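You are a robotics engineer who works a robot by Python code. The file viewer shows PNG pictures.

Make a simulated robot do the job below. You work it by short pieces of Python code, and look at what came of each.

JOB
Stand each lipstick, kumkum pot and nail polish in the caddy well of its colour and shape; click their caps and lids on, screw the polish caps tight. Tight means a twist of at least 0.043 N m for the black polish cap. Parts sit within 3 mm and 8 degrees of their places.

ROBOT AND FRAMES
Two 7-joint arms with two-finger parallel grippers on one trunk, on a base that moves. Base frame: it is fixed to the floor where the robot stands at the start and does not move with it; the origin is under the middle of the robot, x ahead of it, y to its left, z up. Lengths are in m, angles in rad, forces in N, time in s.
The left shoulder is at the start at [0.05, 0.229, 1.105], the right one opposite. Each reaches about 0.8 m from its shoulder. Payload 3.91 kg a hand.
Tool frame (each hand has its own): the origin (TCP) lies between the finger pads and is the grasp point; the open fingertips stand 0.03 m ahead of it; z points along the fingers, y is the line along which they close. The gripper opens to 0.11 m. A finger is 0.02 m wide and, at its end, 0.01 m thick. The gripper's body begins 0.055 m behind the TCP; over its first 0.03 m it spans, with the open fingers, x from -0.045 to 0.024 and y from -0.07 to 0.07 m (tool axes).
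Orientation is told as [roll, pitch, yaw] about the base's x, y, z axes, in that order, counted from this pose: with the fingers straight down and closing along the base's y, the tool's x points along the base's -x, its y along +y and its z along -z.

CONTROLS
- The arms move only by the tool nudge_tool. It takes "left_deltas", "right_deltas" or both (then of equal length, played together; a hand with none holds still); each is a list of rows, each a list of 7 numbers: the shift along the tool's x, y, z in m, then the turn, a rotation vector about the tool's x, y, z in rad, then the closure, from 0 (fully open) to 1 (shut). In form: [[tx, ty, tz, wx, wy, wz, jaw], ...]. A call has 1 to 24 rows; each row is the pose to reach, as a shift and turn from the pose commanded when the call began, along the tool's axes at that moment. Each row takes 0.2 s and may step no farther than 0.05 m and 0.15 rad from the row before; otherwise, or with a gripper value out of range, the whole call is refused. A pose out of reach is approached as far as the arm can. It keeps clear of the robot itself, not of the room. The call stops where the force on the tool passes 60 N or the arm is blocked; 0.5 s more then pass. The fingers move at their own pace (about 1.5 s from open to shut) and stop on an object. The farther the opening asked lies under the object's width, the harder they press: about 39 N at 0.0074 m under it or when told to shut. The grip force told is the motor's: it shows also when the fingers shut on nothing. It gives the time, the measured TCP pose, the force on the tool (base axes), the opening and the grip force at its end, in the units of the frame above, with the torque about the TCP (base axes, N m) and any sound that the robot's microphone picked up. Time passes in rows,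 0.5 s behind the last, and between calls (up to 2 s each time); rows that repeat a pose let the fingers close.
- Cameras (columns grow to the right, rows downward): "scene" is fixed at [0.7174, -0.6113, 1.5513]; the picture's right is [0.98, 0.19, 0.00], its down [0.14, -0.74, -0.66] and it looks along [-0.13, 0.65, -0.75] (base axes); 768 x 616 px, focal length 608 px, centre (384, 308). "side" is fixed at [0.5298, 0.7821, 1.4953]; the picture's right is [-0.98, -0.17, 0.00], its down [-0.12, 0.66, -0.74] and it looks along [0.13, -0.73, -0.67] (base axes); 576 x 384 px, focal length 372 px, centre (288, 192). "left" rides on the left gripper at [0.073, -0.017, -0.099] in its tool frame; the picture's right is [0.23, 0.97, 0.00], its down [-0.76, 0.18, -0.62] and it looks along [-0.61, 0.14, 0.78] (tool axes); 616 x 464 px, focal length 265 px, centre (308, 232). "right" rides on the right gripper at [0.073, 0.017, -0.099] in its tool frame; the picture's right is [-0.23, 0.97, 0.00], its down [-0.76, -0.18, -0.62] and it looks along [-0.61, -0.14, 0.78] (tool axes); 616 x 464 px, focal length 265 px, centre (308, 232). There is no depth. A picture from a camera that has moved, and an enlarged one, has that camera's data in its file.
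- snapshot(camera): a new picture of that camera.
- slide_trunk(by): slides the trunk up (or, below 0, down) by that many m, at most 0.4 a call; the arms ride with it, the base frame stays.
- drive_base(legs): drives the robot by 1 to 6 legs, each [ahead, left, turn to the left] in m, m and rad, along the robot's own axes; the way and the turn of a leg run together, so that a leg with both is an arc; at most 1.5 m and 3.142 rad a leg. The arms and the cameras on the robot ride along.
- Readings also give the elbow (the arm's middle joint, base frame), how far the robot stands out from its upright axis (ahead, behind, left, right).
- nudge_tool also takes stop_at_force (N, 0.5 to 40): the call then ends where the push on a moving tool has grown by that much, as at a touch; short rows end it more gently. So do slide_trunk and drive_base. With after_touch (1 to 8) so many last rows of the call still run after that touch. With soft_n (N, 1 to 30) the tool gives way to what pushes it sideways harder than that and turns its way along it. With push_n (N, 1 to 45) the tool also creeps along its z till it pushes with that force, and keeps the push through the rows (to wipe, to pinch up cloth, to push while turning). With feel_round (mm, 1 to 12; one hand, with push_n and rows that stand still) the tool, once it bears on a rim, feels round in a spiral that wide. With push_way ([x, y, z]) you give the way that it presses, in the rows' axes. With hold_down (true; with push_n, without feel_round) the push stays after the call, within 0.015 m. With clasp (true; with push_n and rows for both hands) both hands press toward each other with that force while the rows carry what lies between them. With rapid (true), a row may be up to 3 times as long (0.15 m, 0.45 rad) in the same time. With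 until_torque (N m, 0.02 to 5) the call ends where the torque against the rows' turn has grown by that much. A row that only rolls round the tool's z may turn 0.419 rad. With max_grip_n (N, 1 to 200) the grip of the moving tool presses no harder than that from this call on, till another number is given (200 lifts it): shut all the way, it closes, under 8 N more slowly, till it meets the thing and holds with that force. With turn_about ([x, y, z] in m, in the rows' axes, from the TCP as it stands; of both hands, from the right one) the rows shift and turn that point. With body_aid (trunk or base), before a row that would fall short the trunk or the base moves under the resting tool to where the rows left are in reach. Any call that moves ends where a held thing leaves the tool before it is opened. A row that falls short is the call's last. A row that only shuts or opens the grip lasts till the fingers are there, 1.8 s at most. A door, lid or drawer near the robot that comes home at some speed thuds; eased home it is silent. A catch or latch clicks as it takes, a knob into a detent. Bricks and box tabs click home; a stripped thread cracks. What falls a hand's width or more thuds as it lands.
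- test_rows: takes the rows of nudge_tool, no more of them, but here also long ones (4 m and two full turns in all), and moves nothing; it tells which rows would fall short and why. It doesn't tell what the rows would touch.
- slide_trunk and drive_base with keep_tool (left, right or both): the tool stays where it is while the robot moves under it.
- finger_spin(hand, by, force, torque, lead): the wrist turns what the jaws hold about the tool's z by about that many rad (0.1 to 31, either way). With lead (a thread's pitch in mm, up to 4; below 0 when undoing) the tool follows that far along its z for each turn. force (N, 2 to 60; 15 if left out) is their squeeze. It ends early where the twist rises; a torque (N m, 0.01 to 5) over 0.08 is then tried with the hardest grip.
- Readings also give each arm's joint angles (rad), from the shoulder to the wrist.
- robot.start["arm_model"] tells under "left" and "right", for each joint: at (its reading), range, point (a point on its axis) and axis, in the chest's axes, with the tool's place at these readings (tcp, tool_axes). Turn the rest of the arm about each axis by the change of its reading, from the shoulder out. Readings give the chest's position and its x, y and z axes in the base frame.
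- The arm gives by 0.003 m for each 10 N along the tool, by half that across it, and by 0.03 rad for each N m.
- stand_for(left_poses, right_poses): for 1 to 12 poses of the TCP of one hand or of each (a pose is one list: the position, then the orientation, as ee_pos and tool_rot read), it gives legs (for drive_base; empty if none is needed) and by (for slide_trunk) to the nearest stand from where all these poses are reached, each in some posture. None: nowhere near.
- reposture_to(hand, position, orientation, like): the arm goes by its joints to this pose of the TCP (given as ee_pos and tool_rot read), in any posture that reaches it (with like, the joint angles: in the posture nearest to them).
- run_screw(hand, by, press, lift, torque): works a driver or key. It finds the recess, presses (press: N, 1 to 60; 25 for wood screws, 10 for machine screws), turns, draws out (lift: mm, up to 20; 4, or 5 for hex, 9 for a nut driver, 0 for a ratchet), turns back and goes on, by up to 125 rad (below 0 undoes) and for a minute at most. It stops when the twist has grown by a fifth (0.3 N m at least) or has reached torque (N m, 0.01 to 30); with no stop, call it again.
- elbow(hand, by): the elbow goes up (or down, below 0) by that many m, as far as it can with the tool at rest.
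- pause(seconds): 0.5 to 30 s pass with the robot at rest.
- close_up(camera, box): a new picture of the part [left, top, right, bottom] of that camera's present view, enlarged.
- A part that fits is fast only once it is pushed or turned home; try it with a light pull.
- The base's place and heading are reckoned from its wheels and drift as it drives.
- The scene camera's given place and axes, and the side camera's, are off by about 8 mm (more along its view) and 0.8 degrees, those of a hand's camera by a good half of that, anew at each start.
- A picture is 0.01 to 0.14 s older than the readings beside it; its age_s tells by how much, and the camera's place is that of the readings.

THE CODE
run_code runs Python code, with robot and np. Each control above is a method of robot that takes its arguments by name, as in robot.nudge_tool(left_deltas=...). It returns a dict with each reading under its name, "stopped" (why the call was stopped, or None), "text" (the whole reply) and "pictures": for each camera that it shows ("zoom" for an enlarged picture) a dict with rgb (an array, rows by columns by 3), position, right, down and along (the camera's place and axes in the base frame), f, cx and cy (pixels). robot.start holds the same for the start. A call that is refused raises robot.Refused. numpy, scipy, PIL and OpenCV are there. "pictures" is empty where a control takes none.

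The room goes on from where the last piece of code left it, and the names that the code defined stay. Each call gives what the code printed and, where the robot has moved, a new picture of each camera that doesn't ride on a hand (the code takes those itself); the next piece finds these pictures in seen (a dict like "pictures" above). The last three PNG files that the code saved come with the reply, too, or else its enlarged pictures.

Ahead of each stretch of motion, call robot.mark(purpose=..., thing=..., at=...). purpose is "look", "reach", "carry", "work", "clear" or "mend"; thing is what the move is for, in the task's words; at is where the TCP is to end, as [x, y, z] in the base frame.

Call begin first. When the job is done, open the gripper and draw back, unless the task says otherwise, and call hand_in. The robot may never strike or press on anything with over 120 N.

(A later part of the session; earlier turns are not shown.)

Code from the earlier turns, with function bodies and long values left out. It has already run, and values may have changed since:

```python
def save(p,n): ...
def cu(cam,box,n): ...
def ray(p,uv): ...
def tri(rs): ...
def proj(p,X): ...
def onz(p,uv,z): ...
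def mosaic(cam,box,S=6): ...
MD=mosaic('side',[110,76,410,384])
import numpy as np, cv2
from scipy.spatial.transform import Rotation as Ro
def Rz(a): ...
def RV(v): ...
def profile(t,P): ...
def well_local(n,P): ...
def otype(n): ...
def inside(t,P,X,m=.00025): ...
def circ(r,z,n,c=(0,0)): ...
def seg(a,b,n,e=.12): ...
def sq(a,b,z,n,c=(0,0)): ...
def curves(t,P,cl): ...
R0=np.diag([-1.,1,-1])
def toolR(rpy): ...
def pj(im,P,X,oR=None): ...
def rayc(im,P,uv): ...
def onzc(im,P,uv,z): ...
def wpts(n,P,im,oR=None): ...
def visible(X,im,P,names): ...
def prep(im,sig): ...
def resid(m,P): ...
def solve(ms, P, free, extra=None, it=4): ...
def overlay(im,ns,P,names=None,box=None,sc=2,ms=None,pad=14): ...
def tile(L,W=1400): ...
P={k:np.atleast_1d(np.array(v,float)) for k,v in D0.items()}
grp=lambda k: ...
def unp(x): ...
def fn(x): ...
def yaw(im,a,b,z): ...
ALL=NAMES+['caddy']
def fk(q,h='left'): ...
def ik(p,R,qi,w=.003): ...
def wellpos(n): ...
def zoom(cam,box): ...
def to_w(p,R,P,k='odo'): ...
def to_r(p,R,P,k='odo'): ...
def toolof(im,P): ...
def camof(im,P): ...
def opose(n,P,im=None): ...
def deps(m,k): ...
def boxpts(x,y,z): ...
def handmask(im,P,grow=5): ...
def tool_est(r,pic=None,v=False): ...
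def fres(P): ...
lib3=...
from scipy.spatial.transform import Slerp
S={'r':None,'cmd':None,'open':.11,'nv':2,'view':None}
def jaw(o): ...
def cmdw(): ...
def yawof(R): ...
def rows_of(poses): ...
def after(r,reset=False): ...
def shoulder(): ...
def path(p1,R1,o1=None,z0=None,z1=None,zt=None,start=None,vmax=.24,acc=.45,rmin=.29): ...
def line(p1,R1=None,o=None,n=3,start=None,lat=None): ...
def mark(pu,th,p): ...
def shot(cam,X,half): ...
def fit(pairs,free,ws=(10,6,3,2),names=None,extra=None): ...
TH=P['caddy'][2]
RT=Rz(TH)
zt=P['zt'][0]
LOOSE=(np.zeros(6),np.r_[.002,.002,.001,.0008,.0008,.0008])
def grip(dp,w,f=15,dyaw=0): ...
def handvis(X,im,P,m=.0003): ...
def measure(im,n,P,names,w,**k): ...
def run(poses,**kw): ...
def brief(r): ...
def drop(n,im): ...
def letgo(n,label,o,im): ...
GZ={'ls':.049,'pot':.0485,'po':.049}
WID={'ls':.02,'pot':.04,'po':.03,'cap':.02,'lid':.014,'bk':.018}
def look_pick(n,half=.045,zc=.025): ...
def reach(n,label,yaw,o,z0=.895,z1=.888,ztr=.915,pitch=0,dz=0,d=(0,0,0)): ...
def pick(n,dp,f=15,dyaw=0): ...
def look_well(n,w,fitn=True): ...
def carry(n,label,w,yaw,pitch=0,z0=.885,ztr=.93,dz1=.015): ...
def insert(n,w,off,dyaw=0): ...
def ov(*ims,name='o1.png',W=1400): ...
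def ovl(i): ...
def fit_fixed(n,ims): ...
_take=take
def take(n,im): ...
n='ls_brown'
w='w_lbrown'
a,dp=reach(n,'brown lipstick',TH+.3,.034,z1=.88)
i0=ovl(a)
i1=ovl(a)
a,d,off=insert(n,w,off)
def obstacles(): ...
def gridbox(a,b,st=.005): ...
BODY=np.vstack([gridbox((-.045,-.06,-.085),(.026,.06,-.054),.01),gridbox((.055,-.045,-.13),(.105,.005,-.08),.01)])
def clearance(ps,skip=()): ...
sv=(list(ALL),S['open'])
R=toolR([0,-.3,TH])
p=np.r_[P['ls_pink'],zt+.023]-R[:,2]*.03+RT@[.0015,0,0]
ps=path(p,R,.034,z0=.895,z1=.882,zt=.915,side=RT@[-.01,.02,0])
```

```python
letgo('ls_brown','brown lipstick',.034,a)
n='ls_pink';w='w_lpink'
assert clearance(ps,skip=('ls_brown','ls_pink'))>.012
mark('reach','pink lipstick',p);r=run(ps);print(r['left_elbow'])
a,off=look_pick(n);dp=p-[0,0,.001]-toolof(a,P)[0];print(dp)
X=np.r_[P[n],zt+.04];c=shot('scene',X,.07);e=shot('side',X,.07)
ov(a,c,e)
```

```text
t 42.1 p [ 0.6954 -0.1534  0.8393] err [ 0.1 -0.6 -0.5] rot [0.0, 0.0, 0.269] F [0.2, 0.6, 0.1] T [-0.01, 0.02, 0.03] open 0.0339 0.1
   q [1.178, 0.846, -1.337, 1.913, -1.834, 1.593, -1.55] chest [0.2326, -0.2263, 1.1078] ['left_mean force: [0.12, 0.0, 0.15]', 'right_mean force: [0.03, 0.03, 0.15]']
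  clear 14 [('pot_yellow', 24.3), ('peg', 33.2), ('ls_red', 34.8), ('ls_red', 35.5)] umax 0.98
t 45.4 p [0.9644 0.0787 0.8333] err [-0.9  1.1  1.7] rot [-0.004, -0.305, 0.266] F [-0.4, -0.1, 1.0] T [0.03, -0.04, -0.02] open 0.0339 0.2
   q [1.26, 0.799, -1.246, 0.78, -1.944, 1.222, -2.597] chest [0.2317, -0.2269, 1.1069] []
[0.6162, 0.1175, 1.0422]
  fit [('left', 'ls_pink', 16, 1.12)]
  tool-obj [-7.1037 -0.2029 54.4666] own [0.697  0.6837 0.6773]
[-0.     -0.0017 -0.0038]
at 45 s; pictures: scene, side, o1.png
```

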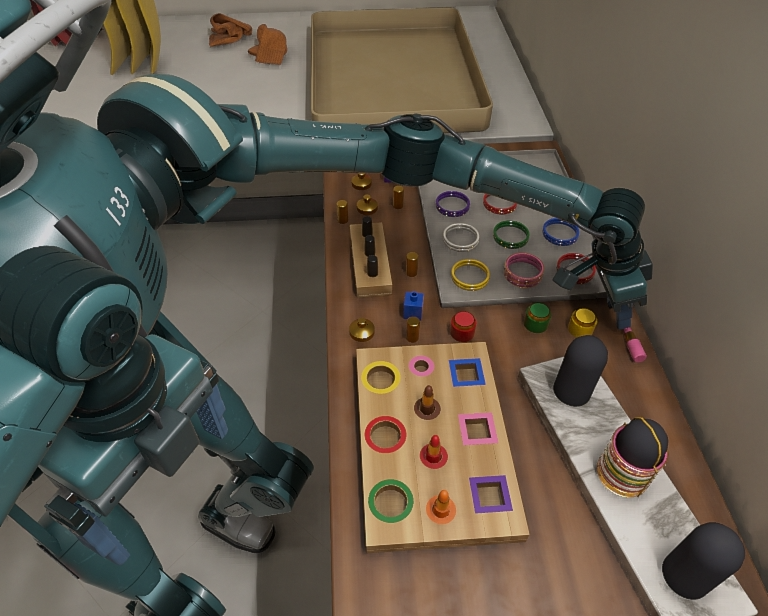

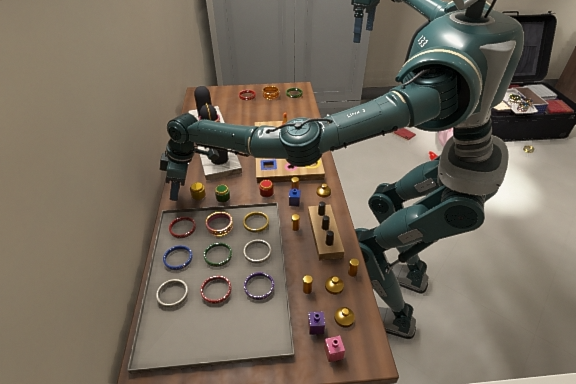

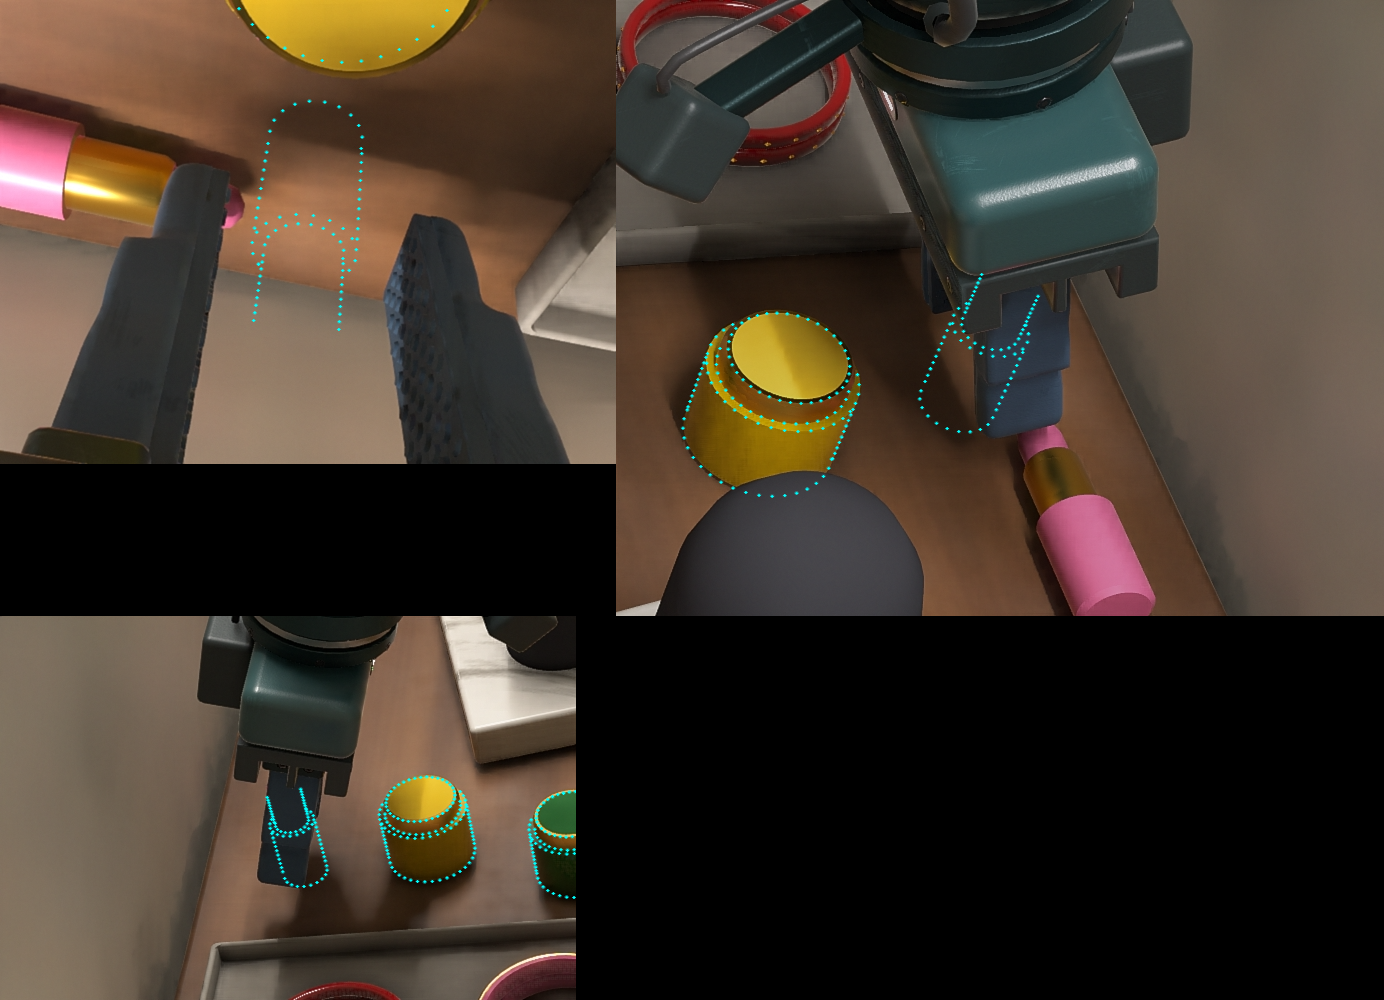

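```python
X=RT@[.975,-.22,zt+.01]
c=shot('scene',X,.04);a=shot('left',X,.06);b=shot('left',X,None);e=shot('side',X,None)
save(tile([c['rgb'],a['rgb'],b['rgb'],e['rgb']]),'o1.png')
c2=shot('side',RT@[1.0,.3,zt],.08);c3=shot('scene',RT@[1.0,.38,zt],.15)
save(tile([c2['rgb'],c3['rgb']]),'o2.png')
```

```text
at 45 s; pictures: o1.png, o2.png
```

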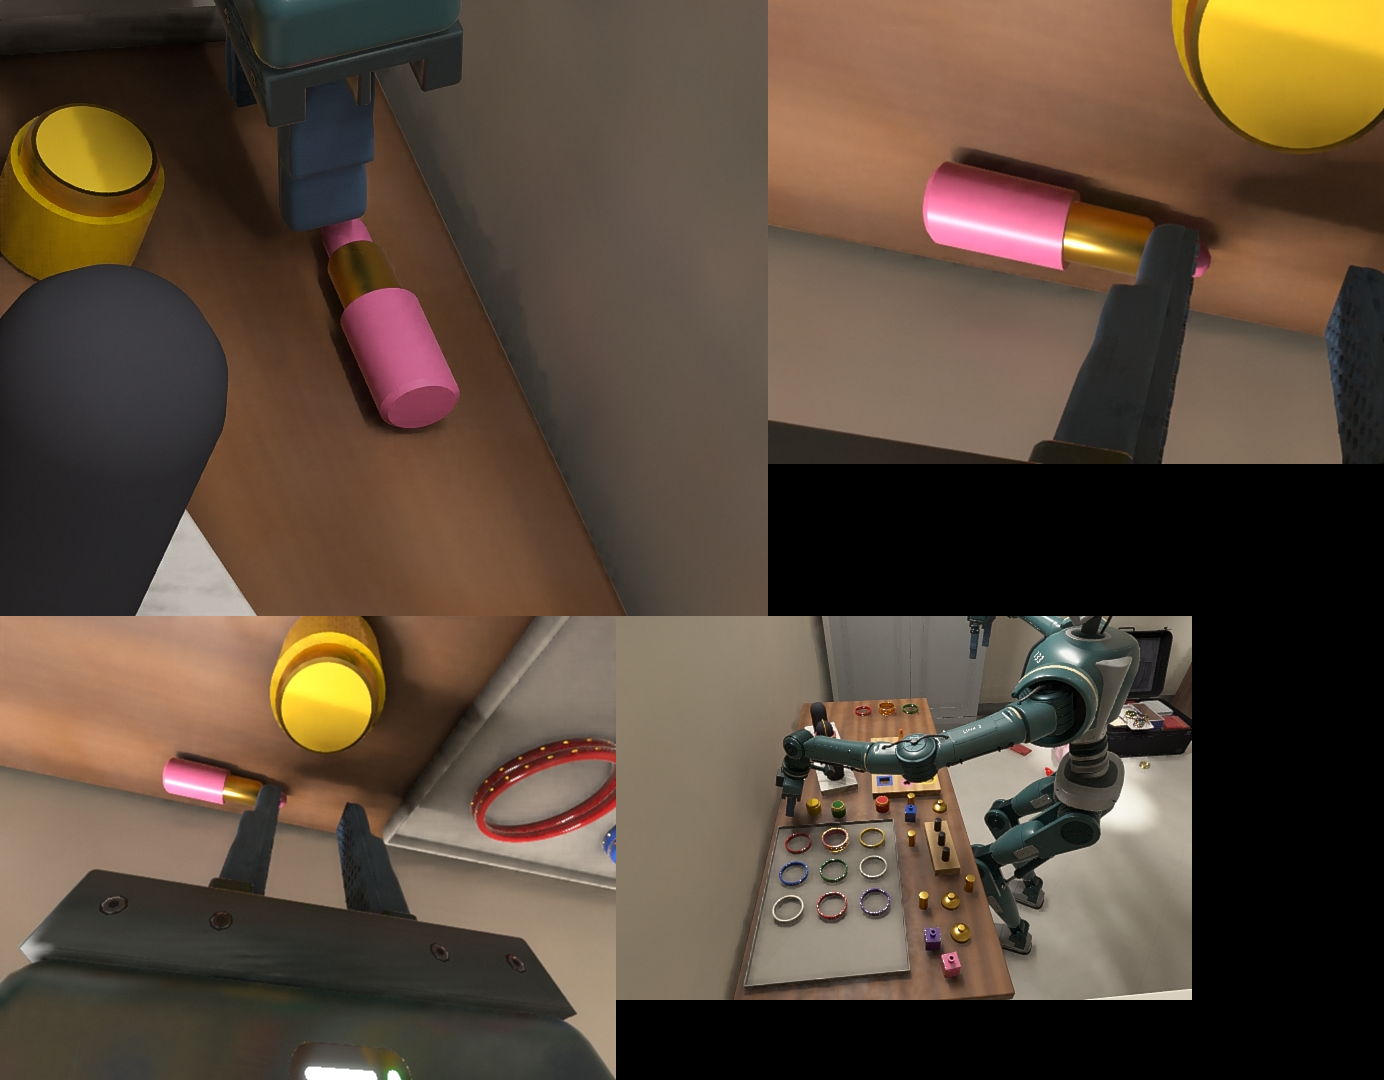

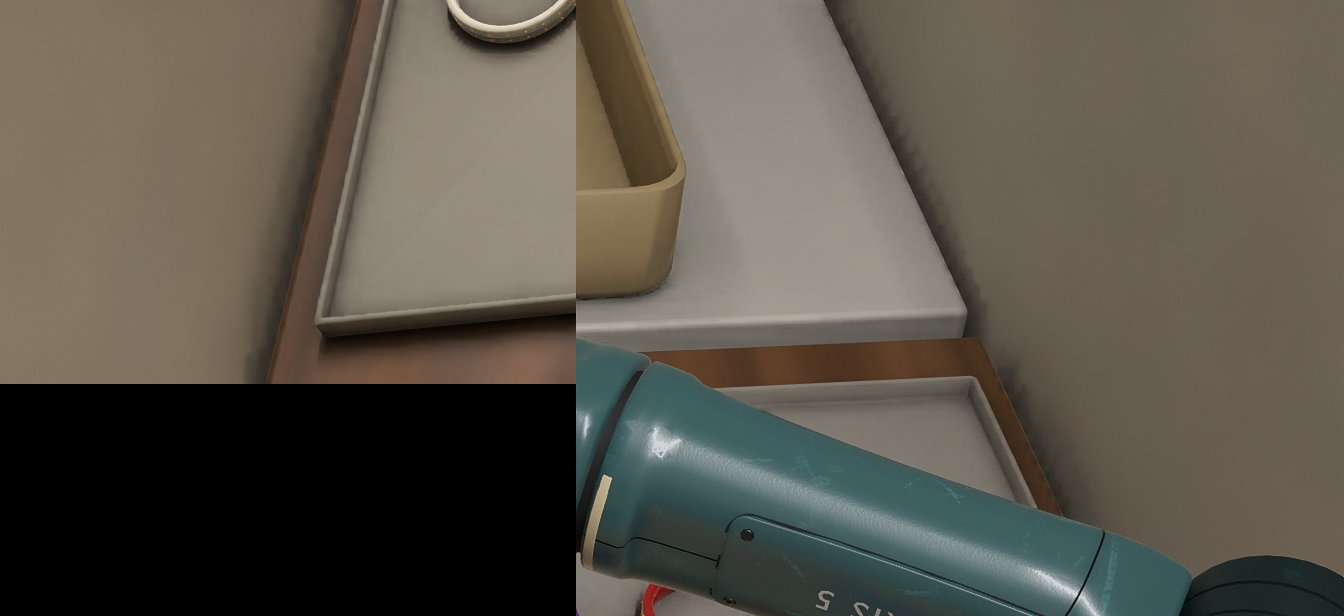

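```python
ob=P['ls_pink'].copy()
b0=onzc(c,P,(422,407),zt+.0099);b1=onzc(c,P,(345,232),zt+.0099);ax=(b1-b0)/np.linalg.norm(b1-b0)
rv=np.cross([0,0,1],ax)*np.pi/2
P['ls_pink']=np.r_[b0,rv[:2],0];print(b0@RT,ax@RT,np.r_[ob,0]@RT)
y0=P['pot_yellow'].copy();e=shot('side',np.r_[y0,zt+.02],.05)
fit([(c,'pot_yellow'),(e,'pot_yellow')],{'pot_yellow':(None,.003)},ws=(5,3,2));print(P['pot_yellow']-y0)
fit([(c,'ls_pink')],{'ls_pink':(P['ls_pink'].copy(),np.r_[.003,.003,.0002,.01,.05,0])},ws=(6,3,2))
fit([(a,'ls_pink'),(b,'pot_yellow')],{a['own']:LOOSE},ws=(10,6,3,2));print(P[a['own']])
p,Q=opose('ls_pink',P);print(p@RT,Q[:,2]@RT)
print('edge',[onzc(c,P,uv,zt)@RT for uv in[(381,78),(626,612)]])
print('marble corner',onzc(MD,P,np.array((344,358))/.6,zt+.02)@RT,onzc(MD,P,np.array((348,377))/.6,zt)@RT,onzc(MD,P,np.array((283,126))/.6,zt+.02)@RT)
for n_ in ALL:print(n_,opose(n_,P)[0]@RT)
print('shoulder',shoulder()@RT,S['r']['text'])
ov(c,a,b,e)
```

```text
[ 0.9739 -0.2523  0.7899] [-0.0068  1.     -0.    ] [ 0.9602 -0.1727  0.    ]
  fit [('scene', 'pot_yellow', 104, 0.54), ('side', 'pot_yellow', 119, 0.52)]
[ 0. -0.]
  fit [('scene', 'ls_pink', 61, 0.55)]
  fit [('left', 'ls_pink', 68, 1.05), ('left', 'pot_yellow', 102, 0.92)]
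[ 0.0019  0.     -0.0023 -0.0001 -0.0005  0.0026]
[ 0.974  -0.2524  0.7899] [-0.0257  0.9997  0.0002]
edge [array([ 1.008, -0.132,  0.78 ]), array([ 1.0084, -0.3109,  0.78  ])]
marble corner [ 0.8849 -0.2441  0.8   ] [ 0.8846 -0.2437  0.78  ] [ 0.9769 -0.6249  0.8   ]
po_pink [0.5995 0.2981 0.78  ]
po_purple [0.6261 0.2431 0.78  ]
lid1 [0.5645 0.2279 0.78  ]
lid2 [0.5719 0.1501 0.78  ]
capA [0.5234 0.1173 0.78  ]
capB [0.633  0.1535 0.78  ]
bk1 [0.5672 0.0451 0.8052]
bk2 [ 0.5691 -0.0048  0.8052]
bk3 [ 0.5711 -0.0548  0.8052]
capC [ 0.6408 -0.0329  0.78  ]
po_blue [ 0.6339 -0.1273  0.78  ]
capD [ 0.6276 -0.1788  0.78  ]
lid3 [ 0.5471 -0.1614  0.78  ]
pot_red [ 0.7092 -0.1743  0.78  ]
pot_green [ 0.8324 -0.1644  0.78  ]
pot_yellow [ 0.9022 -0.181   0.78  ]
ls_pink [ 0.974  -0.2524  0.7899]
caddy [ 0.6364 -0.3655  0.8068]
ls_red [ 0.6317 -0.4032  0.7919]
ls_orange [ 0.6329 -0.4775  0.7919]
ls_brown [ 0.6321 -0.3274  0.7918]
shoulder [ 0.3281 -0.1098  1.1072] clock: 45.4
left_ee_pos: [0.9656, 0.0766, 0.8335]
left_tool_rot: [-0.004, -0.305, 0.266]
left_ft_force: [-0.4, -0.1, 1.0]
left_torque: [0.03, -0.04, -0.02]
left_opening: 0.0339
left_grasp_force: 0.2
left_joint angles: [1.26, 0.799, -1.246, 0.78, -1.944, 1.222, -2.597]
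left_elbow: [0.6162, 0.1175, 1.0422]
right_ee_pos: [0.5105, -0.4442, 1.1061]
right_tool_rot: [0.001, 0.001, -0.292]
right_ft_force: [0.8, -0.5, 0.0]
right_torque: [0.01, -0.07, -0.03]
right_opening: 0.11
right_grasp_force: 0.0
right_joint angles: [1.749, 0.628, -1.087, 2.049, -1.138, 2.007, -1.587]
right_elbow: [0.4114, -0.6944, 1.1607]
left joints allow a turn about the tool's z of: [0.349, -5.76]
trunk travel left (down, up): [-0.328, 0.175]
robot x, y, heading: [0.2302, -0.2244, -0.29]
stands out: [0.651, 0.295, 0.552, 0.466]
chest position: [0.2317, -0.2269, 1.1069]
chest axes: [[0.9579, -0.287, 0.001], [0.287, 0.9579, 0.0009], [-0.0012, -0.0006, 1.0]]
at 45 s; pictures: o1.png
```

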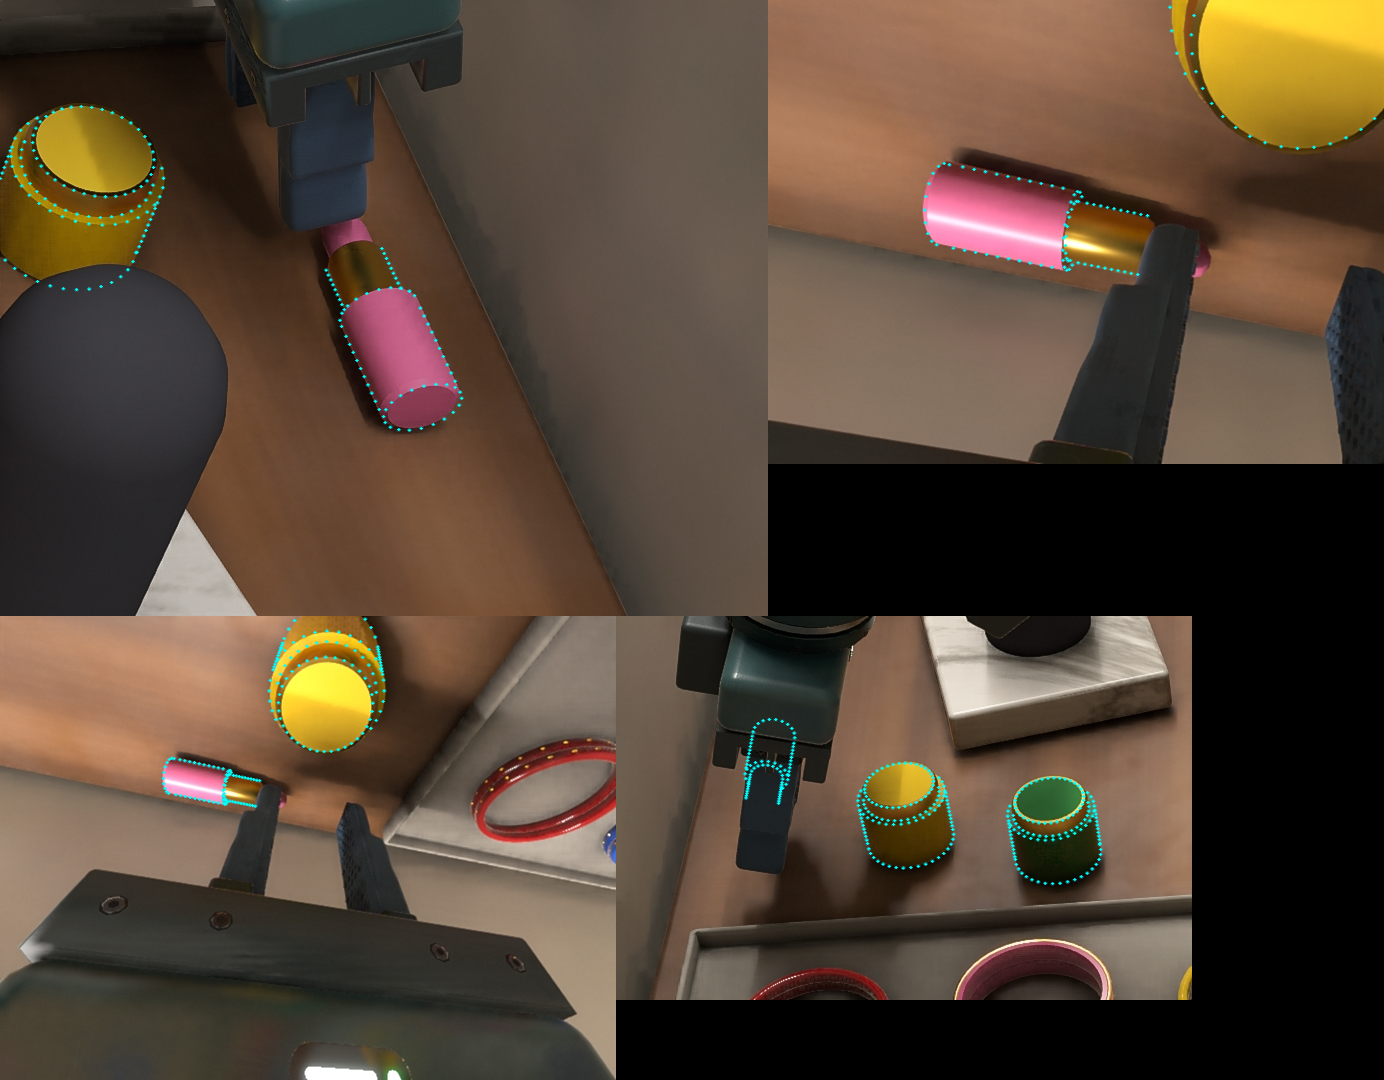

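```python
lib5=r'''
def go(ps,skip=(),m=.006,**kw):
    assert clearance(ps,skip)>m
    r=run(ps,**kw);print('   elbow',r['left_elbow']);assert not r['stopped'];return r
TOP={'ls':.068,'pot':.034,'po':.047,'cap':.042,'lid':.028,'bk':.036}
def hover(n,label,yaw,o,z0=.9,ztr=.915,pitch=0,dz=0,side=(0,0),skip=(),up=.008,dz1=.004):
    R=toolR([0,pitch,yaw]);X=opose(n,P)[0];p=X+[0,0,GZ[otype(n)]-.03+dz]-R[:,2]*.03
    ph=p.copy();ph[2]=X[2]+TOP[otype(n)]+.03+up
    mark('reach',label,p);go(path(ph,R,o,z0=z0,z1=ph[2]+dz1,zt=ztr,side=side,vmax=.22,acc=.35),skip,.005)
    a,off=look_pick(n,half=.05);S['goal']=p;return a,p-toolof(a,P)[0]
def down(n,dp):
    assert np.linalg.norm(dp[:2])<.005
    r=run(line(cmdw()[0]+dp*[.8,.8,1],n=4,lat=2));assert not r['stopped']
    a,off=look_pick(n);dp=S['goal']-toolof(a,P)[0];assert np.linalg.norm(dp)<.004;return a,dp
def carry(n,label,w,yaw,pitch=0,z0=.885,ztr=.93,dz1=.015,side=(0,0)):
    R1=toolR([0,pitch,yaw]);W=wellpos(w);p1=W+[0,0,.007]-R1@R0@P[n+'@'][:3]
    mark('carry',label,p1-[0,0,.022]);go(path(p1,R1,z0=z0,z1=p1[2]+dz1,zt=ztr,side=side,vmax=.22,acc=.35))
    return look_well(n,w)
'''
exec(lib5);open('lib5.py','w').write(lib5)
n='pot_yellow';w='w_yellow'
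a,dp=hover(n,'yellow kumkum pot',TH,.056,z0=.852,ztr=.868,pitch=-.15,dz=.001,skip=('ls_pink',));print(dp)
ov(a)
```

```text
clear 6 [('pot_yellow', 11.3), ('peg', 40.6), ('pot_green', 41.6), ('pot_red', 114.4)] umax 0.98
t 47.0 p [0.9148 0.0569 0.8525] err [0.6 1.5 0.6] rot [0.002, -0.152, 0.267] F [-0.9, -0.3, -0.4] T [-0.02, -0.01, -0.01] open 0.0558 0.0
   q [1.265, 0.902, -1.243, 1.033, -1.871, 1.429, -2.477] chest [0.2341, -0.2246, 1.1082] []
   elbow [0.6029, 0.1444, 1.0503]
  fit [('left', 'pot_yellow', 111, 0.37)]
  tool-obj [-3.204  -0.4351 73.0607] own [ 0.0537 -0.2901  0.4314]
[-0.0011 -0.0007 -0.0239]
at 47 s; pictures: scene, side, o1.png
```

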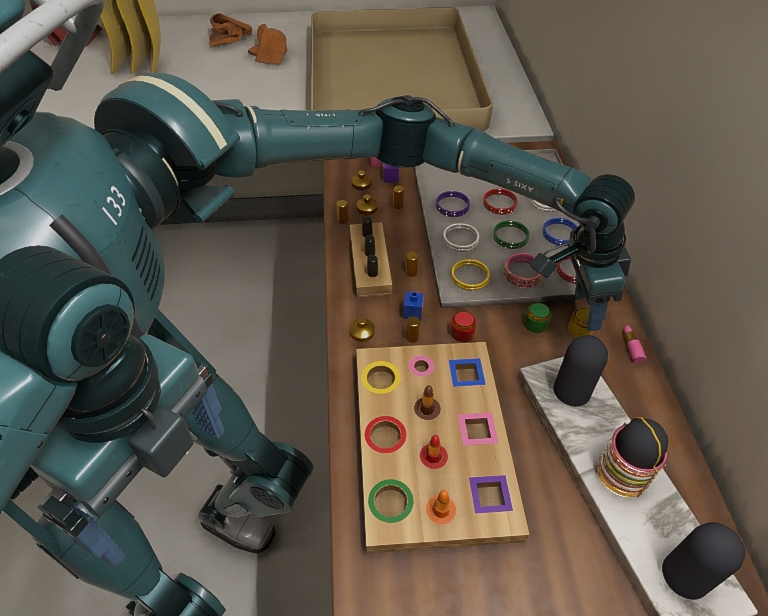

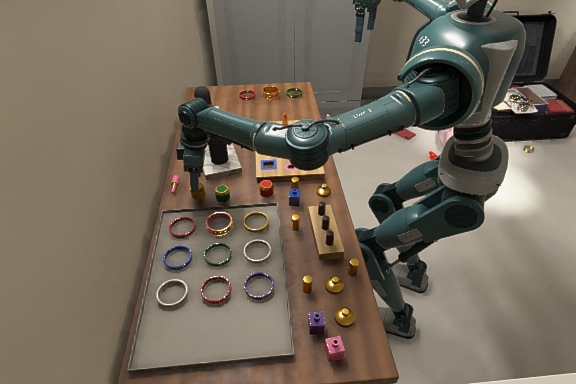

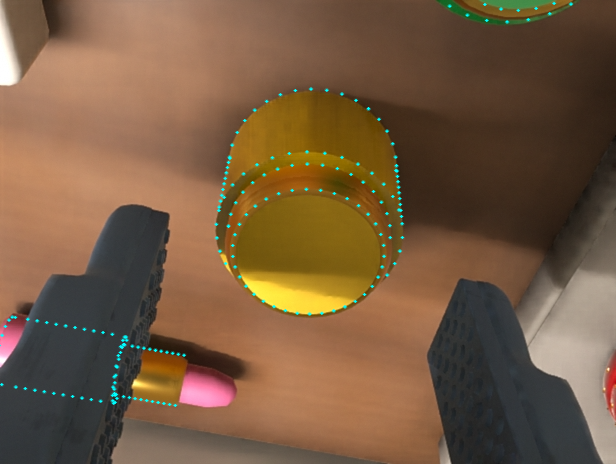

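```python
a,dp=down(n,dp)
a=pick(n,dp);i0=ovl(a)
a,d,off=carry(n,'yellow kumkum pot',w,TH,pitch=-.15,z0=.87,ztr=.897,side=RT@[0,.01,0]);i1=ovl(a)
a,d,off=insert(n,w,off*[.8,.8,1])
ov(i0,i1,a,d)
```

```text
t 48.3 p [0.9139 0.0562 0.827 ] err [ 0.6  1.3 -1.1] rot [0.001, -0.152, 0.266] F [-0.2, 0.4, -0.3] T [0.01, 0.0, 0.02] open 0.0558 0.0
   q [1.223, 0.892, -1.25, 1.016, -1.874, 1.377, -2.475] chest [0.2341, -0.2247, 1.1082] []
  fit [('left', 'pot_yellow', 115, 0.59)]
  tool-obj [-4.6661 -1.6033 48.1182] own [ 0.2314 -1.2946  0.5403]
t 49.7 p [0.9155 0.0559 0.8322] err [1.9 0.6 3.1] rot [0.001, -0.153, 0.266] F [0.5, 0.6, 0.3] T [-0.01, 0.02, 0.02] open 0.0388 15.5
   q [1.229, 0.892, -1.25, 1.014, -1.874, 1.381, -2.477] chest [0.2341, -0.2246, 1.1082] []
  fit [('left', 'pot_yellow', 110, 0.68)]
  tool-obj [-4.337  -1.2582 51.1604] own [-0.5743 -0.6506 -0.3886]
  held [-0.0033  0.0001 -0.0513  0.      0.1522  0.    ]
  clear 14 [('pot_green', 26.3), ('pot_red', 32.8), ('ls_brown', 35.5), ('peg', 38.0)] umax 0.934
t 53.0 p [ 0.6167 -0.1159  0.865 ] err [ 0.1  0.3 -0. ] rot [0.004, -0.152, 0.266] F [1.0, 0.3, -0.2] T [0.01, 0.0, 0.0] open 0.0388 15.0
   q [1.152, 1.007, -1.335, 2.349, -1.96, 1.682, -1.29] chest [0.2341, -0.2247, 1.1082] []
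   elbow [0.5803, 0.1706, 1.0341]
  fit [('left', 'caddy', 42, 0.32), ('left', 'caddy', 115, 0.24), ('left', 'pot_yellow@', 109, 0.62)]
  obj-well [-0.4421 -1.3881  7.3053] axis [-0.0053 -0.0077  1.    ] yaw 0.00020908818390408257 own [-0.4158 -1.6714  0.2008] held [-0.003   0.0001 -0.0512  0.0027  0.1449  0.    ]
t 55.1 p [ 0.6165 -0.115   0.8432] err [-0.5  0.1 -0.2] rot [0.002, -0.153, 0.265] F [-0.4, -0.4, 1.1] T [-0.01, -0.05, 0.04] open 0.0388 15.0
   q [1.101, 1.014, -1.368, 2.332, -2.032, 1.635, -1.302] chest [0.2341, -0.2246, 1.1082] ["stopped in row 8 (left hand): the force on the tool changed by as much as was asked; the commanded pose now lies on the row's line, as far along as the tool got"]
  fit [('left', 'caddy', 46, 0.29), ('left', 'caddy', 90, 0.25)]
  obj-well [  0.1262   1.2087 -15.2375] axis [-0.0057 -0.0061  1.    ] yaw 0.00036200509365252875 own [ 0.2428  0.2397 -0.2187] held [-0.003   0.0001 -0.0512  0.0027  0.1449  0.    ]
at 55 s; pictures: scene, side, o1.png
```

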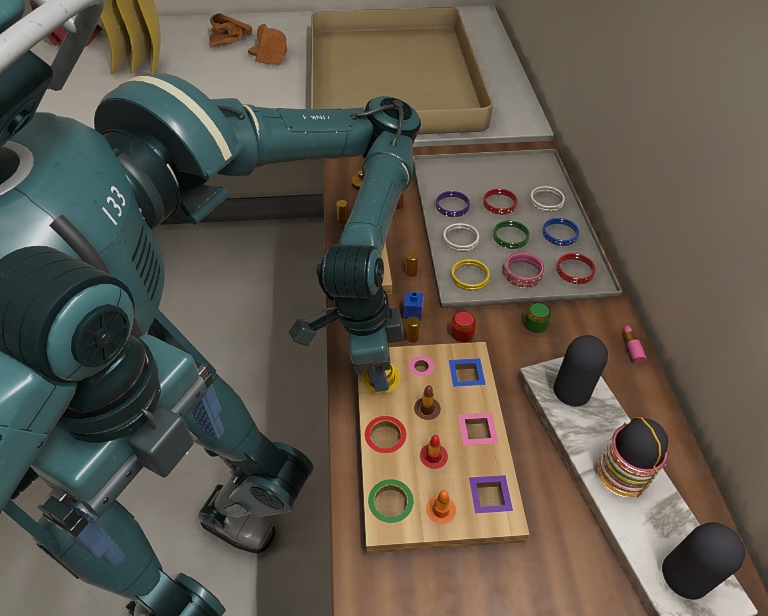

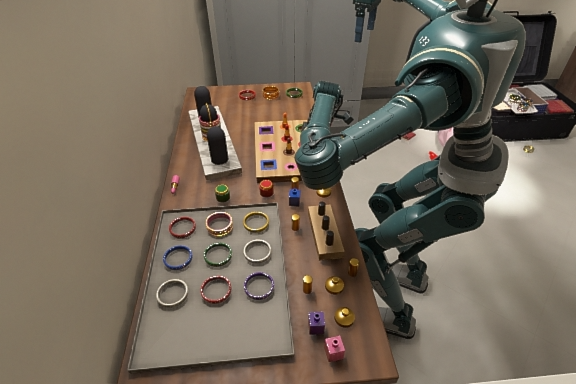

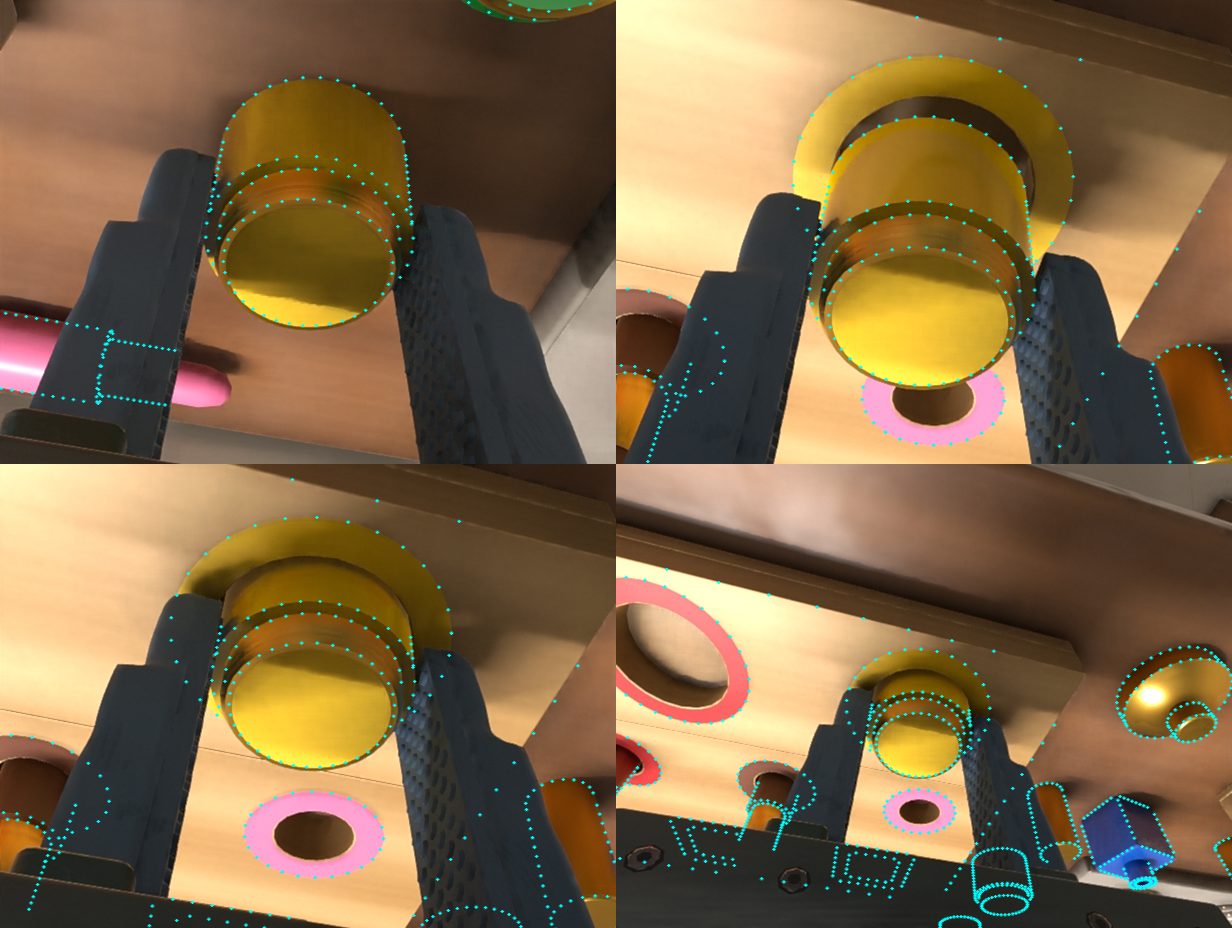

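```python
_grip=grip
def grip(dp,w,f=15,dyaw=0):
    dp=np.array(dp)*[.6,.6,1];dp[2]=min(dp[2],0);return _grip(dp,w,f,dyaw)
letgo(n,'yellow kumkum pot',.056,a)
n='pot_green';w='w_green'
a,dp=hover(n,'green kumkum pot',TH,.056,z0=.866,ztr=.882);print(dp)
a,dp=down(n,dp)
a=pick(n,dp);i0=ovl(a)
a,d,off=carry(n,'green kumkum pot',w,TH,z0=.88,ztr=.93,dz1=.03);i1=ovl(a)
a,d,off=insert(n,w,off*[.6,.6,1])
ov(i0,i1,a,d)
```

```text
t 55.8 p [ 0.6165 -0.115   0.8432] err [-0.5  0.1 -0.2] rot [0.002, -0.153, 0.265] F [-0.6, 0.2, -0.3] T [-0.01, -0.03, -0.01] open 0.0557 0.0
   q [1.101, 1.014, -1.368, 2.332, -2.032, 1.635, -1.302] chest [0.2341, -0.2246, 1.1082] ['left_mean force: [0.35, 0.0, -0.02]', 'right_mean force: [0.04, -0.01, -0.32]']
  clear 12 [('pot_yellow', 7.7), ('pot_green', 11.3), ('ls_brown', 28.0), ('capD', 32.1)] umax 0.877
t 58.8 p [0.8473 0.0574 0.8525] err [0.6 2.7 0.6] rot [-0.003, 0.002, 0.263] F [-0.5, 0.0, 0.7] T [-0.02, -0.03, -0.05] open 0.0557 0.0
   q [1.206, 1.049, -1.222, 1.286, -1.749, 1.548, -2.379] chest [0.2341, -0.2246, 1.1082] []
   elbow [0.5759, 0.1829, 1.0553]
  fit [('left', 'pot_green', 113, 0.71)]
  tool-obj [ 0.3624  0.8415 73.432 ] own [ 0.0928 -1.1865  0.5148]
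[-0.0004 -0.0008 -0.0249]
t 60.0 p [0.8481 0.0541 0.827 ] err [ 1.7  0.1 -0. ] rot [-0.003, 0.002, 0.263] F [-0.5, 0.0, 0.1] T [0.0, 0.03, 0.02] open 0.0557 0.1
   q [1.164, 1.033, -1.234, 1.267, -1.759, 1.494, -2.381] chest [0.2341, -0.2247, 1.1082] []
  fit [('left', 'pot_green', 108, 0.49)]
  tool-obj [ 0.1626 -1.0034 48.0581] own [-0.886  -0.553   0.8507]
t 61.2 p [0.8458 0.0566 0.8279] err [-0.5  2.   0.9] rot [-0.003, 0.002, 0.263] F [0.5, -0.4, 0.3] T [-0.04, 0.02, 0.0] open 0.0389 10.4
   q [1.162, 1.037, -1.234, 1.267, -1.758, 1.494, -2.384] chest [0.2341, -0.2247, 1.1082] []
  fit [('left', 'pot_green', 93, 0.97)]
  tool-obj [-0.4207  0.2662 48.3576] own [ 0.1032 -0.893   0.9098]
  held [ 0.0004  0.0001 -0.0484  0.     -0.0021  0.    ]
  clear 17 [('ls_red', 21.7), ('ls_brown', 26.2), ('ls_orange', 32.8), ('ls_orange', 34.8)] umax 0.877
t 65.0 p [ 0.6677 -0.2957  0.8614] err [-1.5  3.2 -0.8] rot [-0.001, 0.004, 0.263] F [0.3, 0.1, -0.3] T [-0.03, 0.01, -0.01] open 0.0388 14.8
   q [1.311, 0.412, -1.429, 1.702, -1.801, 1.634, -1.323] chest [0.2329, -0.2267, 1.1081] []
   elbow [0.6486, -0.0011, 1.0357]
  fit [('left', 'caddy', 45, 0.24), ('left', 'caddy', 96, 0.24), ('left', 'pot_green@', 105, 0.58)]
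  obj-well [-1.4224  1.0308  5.6211] axis [-0.0037 -0.004   1.    ] yaw -0.0025596914945005267 own [-0.7619 -1.2674 -0.4147] held [ 0.0006  0.0002 -0.0484  0.004  -0.0083  0.    ]
t 66.5 p [ 0.6701 -0.2982  0.8522] err [ 0.   1.3 -0.7] rot [-0.001, 0.002, 0.263] F [-0.3, 1.2, -0.6] T [0.02, -0.01, 0.01] open 0.0388 15.3
   q [1.3, 0.405, -1.438, 1.682, -1.813, 1.62, -1.332] chest [0.233, -0.2266, 1.1081] ["stopped in row 5 (left hand): the force on the tool changed by as much as was asked; the commanded pose now lies on the row's line, as far along as the tool got"]
  fit [('left', 'caddy', 44, 0.23), ('left', 'caddy', 93, 0.26)]
  obj-well [ 0.8887 -0.6778 -2.1498] axis [-0.0047 -0.0052  1.    ] yaw -0.002076125119651495 own [-0.1262 -0.9135  1.1278] held [ 0.0006  0.0002 -0.0484  0.004  -0.0083  0.    ]
at 66 s; pictures: scene, side, o1.png
```

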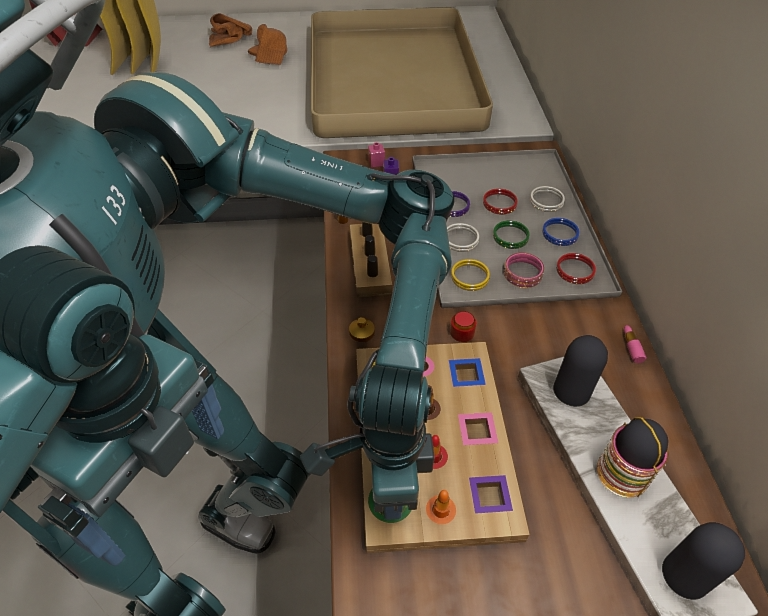

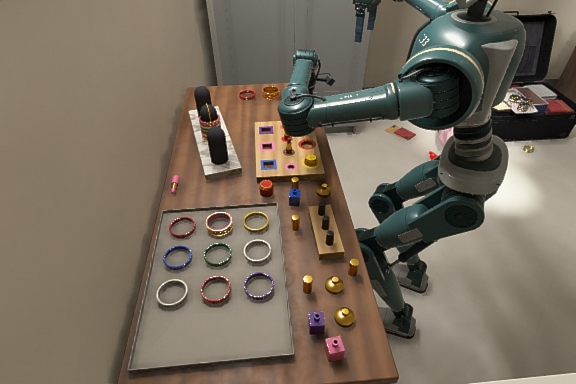

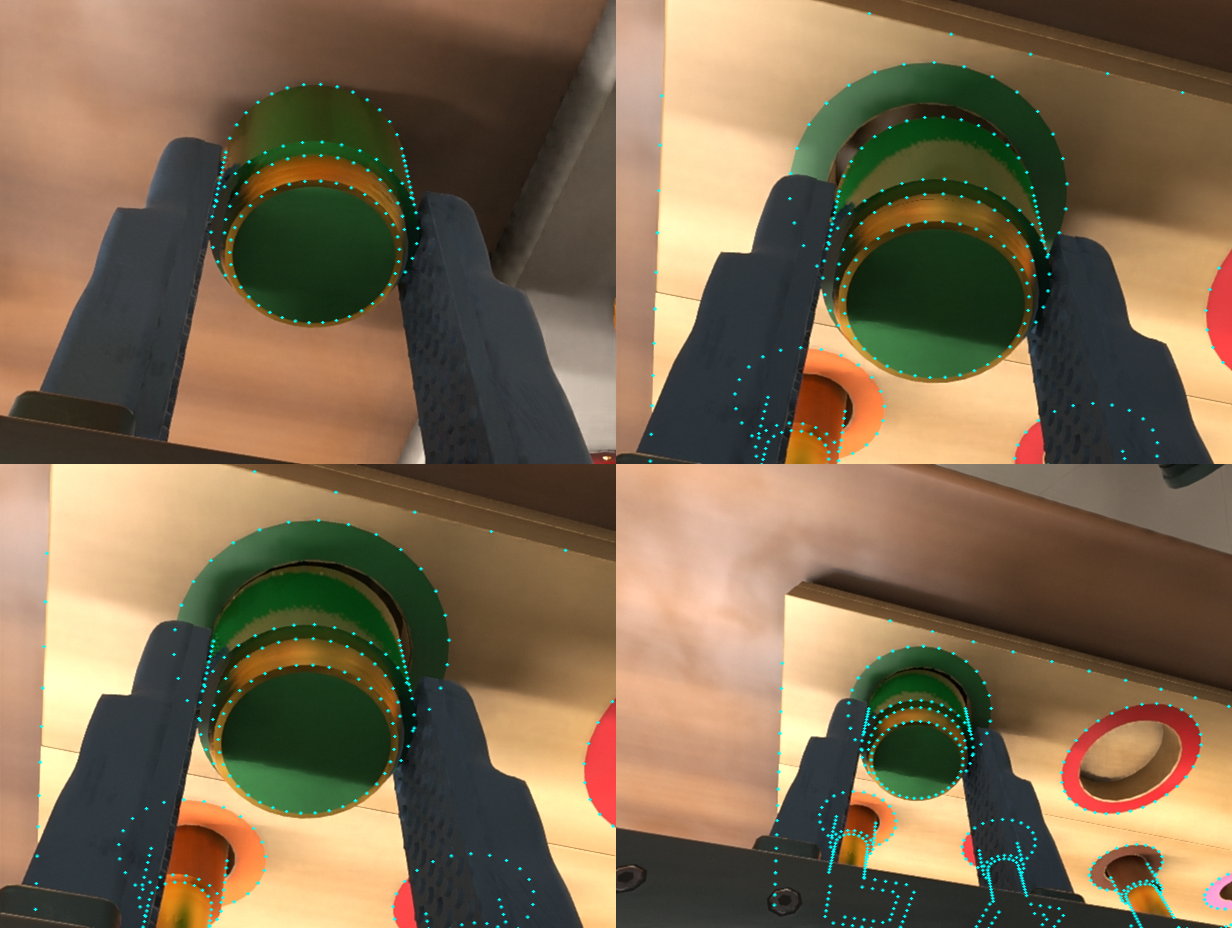

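```python
def insert(n,w,off,dyaw=0,g=.4):
    assert np.linalg.norm(off[:2])<.005
    p,R=cmdw();q=p-np.r_[off[:2]*g,0];R=Rz(dyaw)@R;D=off[2]+.0125
    zs=np.r_[np.linspace(.002,D,max(2,int(D/.0045)+1)) if D>.002 else [],off[2]+np.array([.015,.017,.0185])]
    run([(q-[0,0,z],R,0.) for z in zs],stop_at_force=6);return look_well(n,w,False)
a,d,off=insert(n,w,off,g=.5);i0=ovl(a)
assert off[2]<-.014
letgo(n,'green kumkum pot',.052,a)
n='pot_red';w='w_red'
a,dp=hover(n,'red kumkum pot',TH,.051,z0=.885,ztr=.915,dz1=.015,skip=('pot_green',));print(dp)
ov(i0,a)
```

```text
t 68.0 p [ 0.6702 -0.2982  0.8389] err [0.6 1.  2.4] rot [-0.003, 0.002, 0.263] F [0.0, 0.7, 5.1] T [0.06, 0.02, 0.0] open 0.0388 14.8
   q [1.279, 0.403, -1.454, 1.674, -1.834, 1.595, -1.335] chest [0.2326, -0.2265, 1.1082] []
  fit [('left', 'caddy', 43, 0.29), ('left', 'caddy', 82, 0.27)]
  obj-well [  0.1579  -0.906  -15.3704] axis [-0.0046 -0.0034  1.    ] yaw -0.001961442343175024 own [-0.3558 -0.8827  0.6296] held [ 0.0006  0.0002 -0.0484  0.004  -0.0083  0.    ]
t 69.0 p [ 0.6701 -0.2982  0.8389] err [0.5 1.  2.4] rot [-0.001, 0.002, 0.263] F [-0.1, -0.6, -0.3] T [0.0, 0.02, -0.01] open 0.0518 0.1
   q [1.279, 0.403, -1.454, 1.676, -1.834, 1.597, -1.335] chest [0.2329, -0.2266, 1.1081] ['left_mean force: [0.14, -0.05, -0.47]', 'right_mean force: [0.1, -0.07, 0.12]']
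  clear 14 [('pot_red', 9.7), ('ls_red', 25.1), ('ls_brown', 25.2), ('ls_orange', 34.3)] umax 0.754
t 72.2 p [0.7307 0.0131 0.8522] err [ 0.6 -0.5  0.2] rot [-0.001, 0.002, 0.263] F [-0.7, 0.6, 0.2] T [0.02, -0.01, 0.05] open 0.0518 0.1
   q [1.175, 1.278, -1.318, 1.878, -1.714, 1.485, -1.995] chest [0.2329, -0.2266, 1.1081] []
   elbow [0.5276, 0.2284, 1.0723]
  fit [('left', 'pot_red', 108, 0.62)]
  tool-obj [ 0.4401 -1.3718 73.116 ] own [-0.504  -0.2267  0.4879]
[-0.0004  0.0014 -0.0246]
at 72 s; pictures: scene, side, o1.png
```

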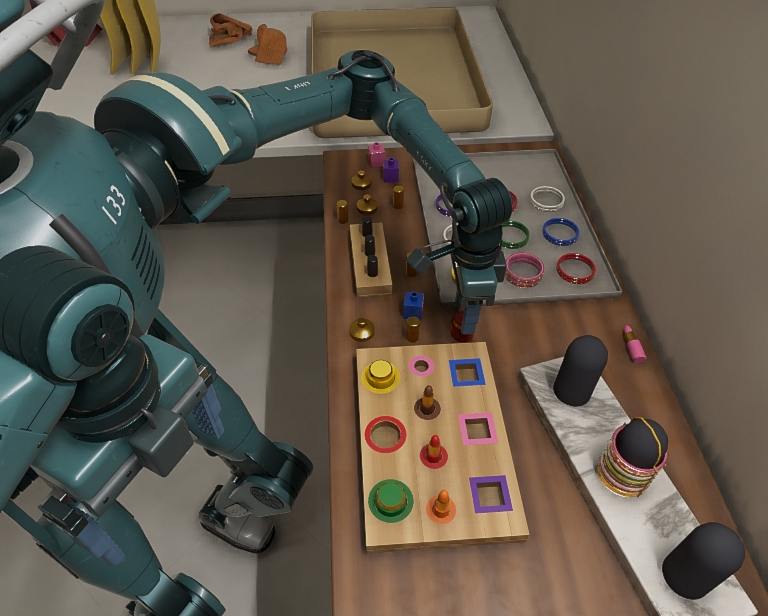

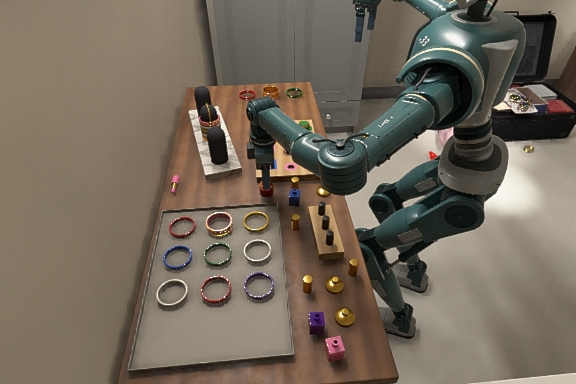

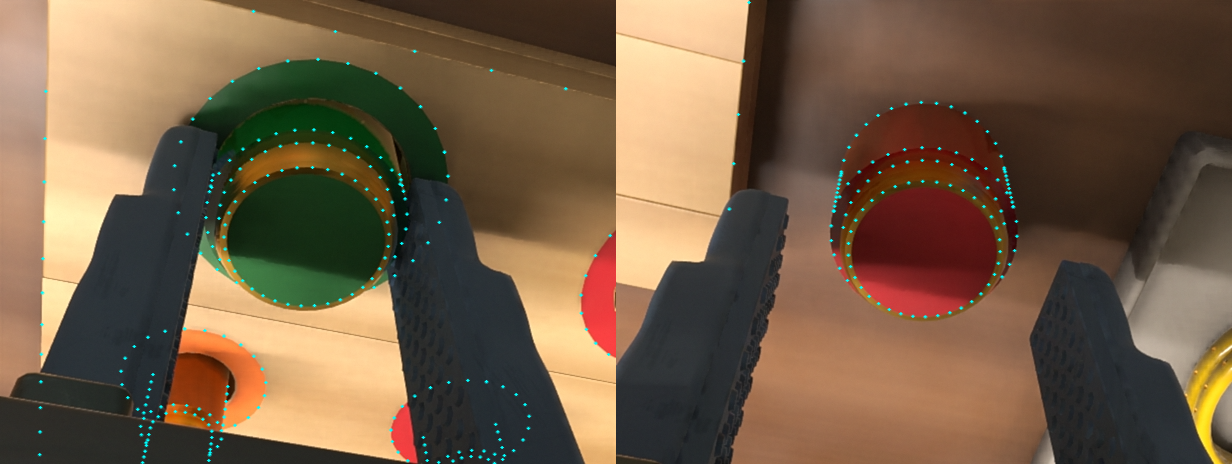

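```python
a,dp=down(n,dp)
a=pick(n,dp);i0=ovl(a)
a,d,off=carry(n,'red kumkum pot',w,TH,z0=.885,ztr=.925,dz1=.035);i1=ovl(a)
a,d,off=insert(n,w,off)
ov(i0,i1,a,d)
```

```text
t 73.3 p [0.7298 0.0144 0.8275] err [-0.  -0.3  0.1] rot [-0.001, 0.002, 0.263] F [0.2, -0.5, 0.1] T [0.02, 0.01, 0.0] open 0.0518 0.0
   q [1.127, 1.267, -1.34, 1.855, -1.749, 1.424, -2.0] chest [0.2329, -0.2266, 1.1081] []
  fit [('left', 'pot_red', 105, 0.64)]
  tool-obj [-0.4408  0.203  47.7669] own [ 0.1394 -0.6509  1.0012]
t 74.5 p [0.7305 0.0152 0.8274] err [ 0.4  0.7 -0. ] rot [-0.001, 0.002, 0.263] F [0.5, 1.0, -0.8] T [0.0, -0.01, 0.0] open 0.0389 12.6
   q [1.127, 1.267, -1.339, 1.857, -1.747, 1.426, -2.0] chest [0.2329, -0.2266, 1.1081] []
  fit [('left', 'pot_red', 95, 0.77)]
  tool-obj [ 0.1472  0.3309 48.1274] own [ 0.1828 -0.5324  0.8256]
  held [-0.0001  0.0001 -0.0481  0.     -0.0022  0.    ]
  clear 13 [('ls_brown', 16.5), ('ls_red', 42.2), ('ls_red', 42.5), ('ls_brown', 42.8)] umax 0.754
t 77.5 p [ 0.6465 -0.2061  0.8625] err [1.1 0.9 0.5] rot [-0.001, 0.002, 0.263] F [0.5, -0.3, -0.3] T [0.01, 0.0, -0.04] open 0.0389 11.7
   q [1.271, 0.709, -1.407, 2.009, -1.789, 1.635, -1.311] chest [0.233, -0.2267, 1.1076] []
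   elbow [0.6293, 0.0873, 1.0368]
  fit [('left', 'caddy', 37, 0.16), ('left', 'caddy', 121, 0.2), ('left', 'pot_red@', 108, 0.64)]
  obj-well [ 0.3832 -0.9149  7.9885] axis [-0.0055 -0.0003  1.    ] yaw -0.0020911191701008525 own [-0.1063 -0.8491  0.1709] held [ 0.0001  0.     -0.0483 -0.0007 -0.0079  0.    ]
t 79.8 p [ 0.6454 -0.2063  0.8388] err [ 0.2  0.3 -0.3] rot [-0.001, 0.002, 0.263] F [0.5, -0.3, 0.7] T [-0.01, 0.01, 0.03] open 0.0389 11.9
   q [1.23, 0.707, -1.435, 1.993, -1.84, 1.595, -1.321] chest [0.2328, -0.2274, 1.1077] ["stopped in row 8 (left hand): the force on the tool changed by as much as was asked; the commanded pose now lies on the row's line, as far along as the tool got"]
  fit [('left', 'caddy', 35, 0.16), ('left', 'caddy', 102, 0.21)]
  obj-well [  0.307   -0.4465 -15.1715] axis [-0.0062 -0.001   1.    ] yaw -0.002302715751327955 own [ 0.6095 -0.5458  0.7264] held [ 0.0001  0.     -0.0483 -0.0007 -0.0079  0.    ]
at 80 s; pictures: scene, side, o1.png
```

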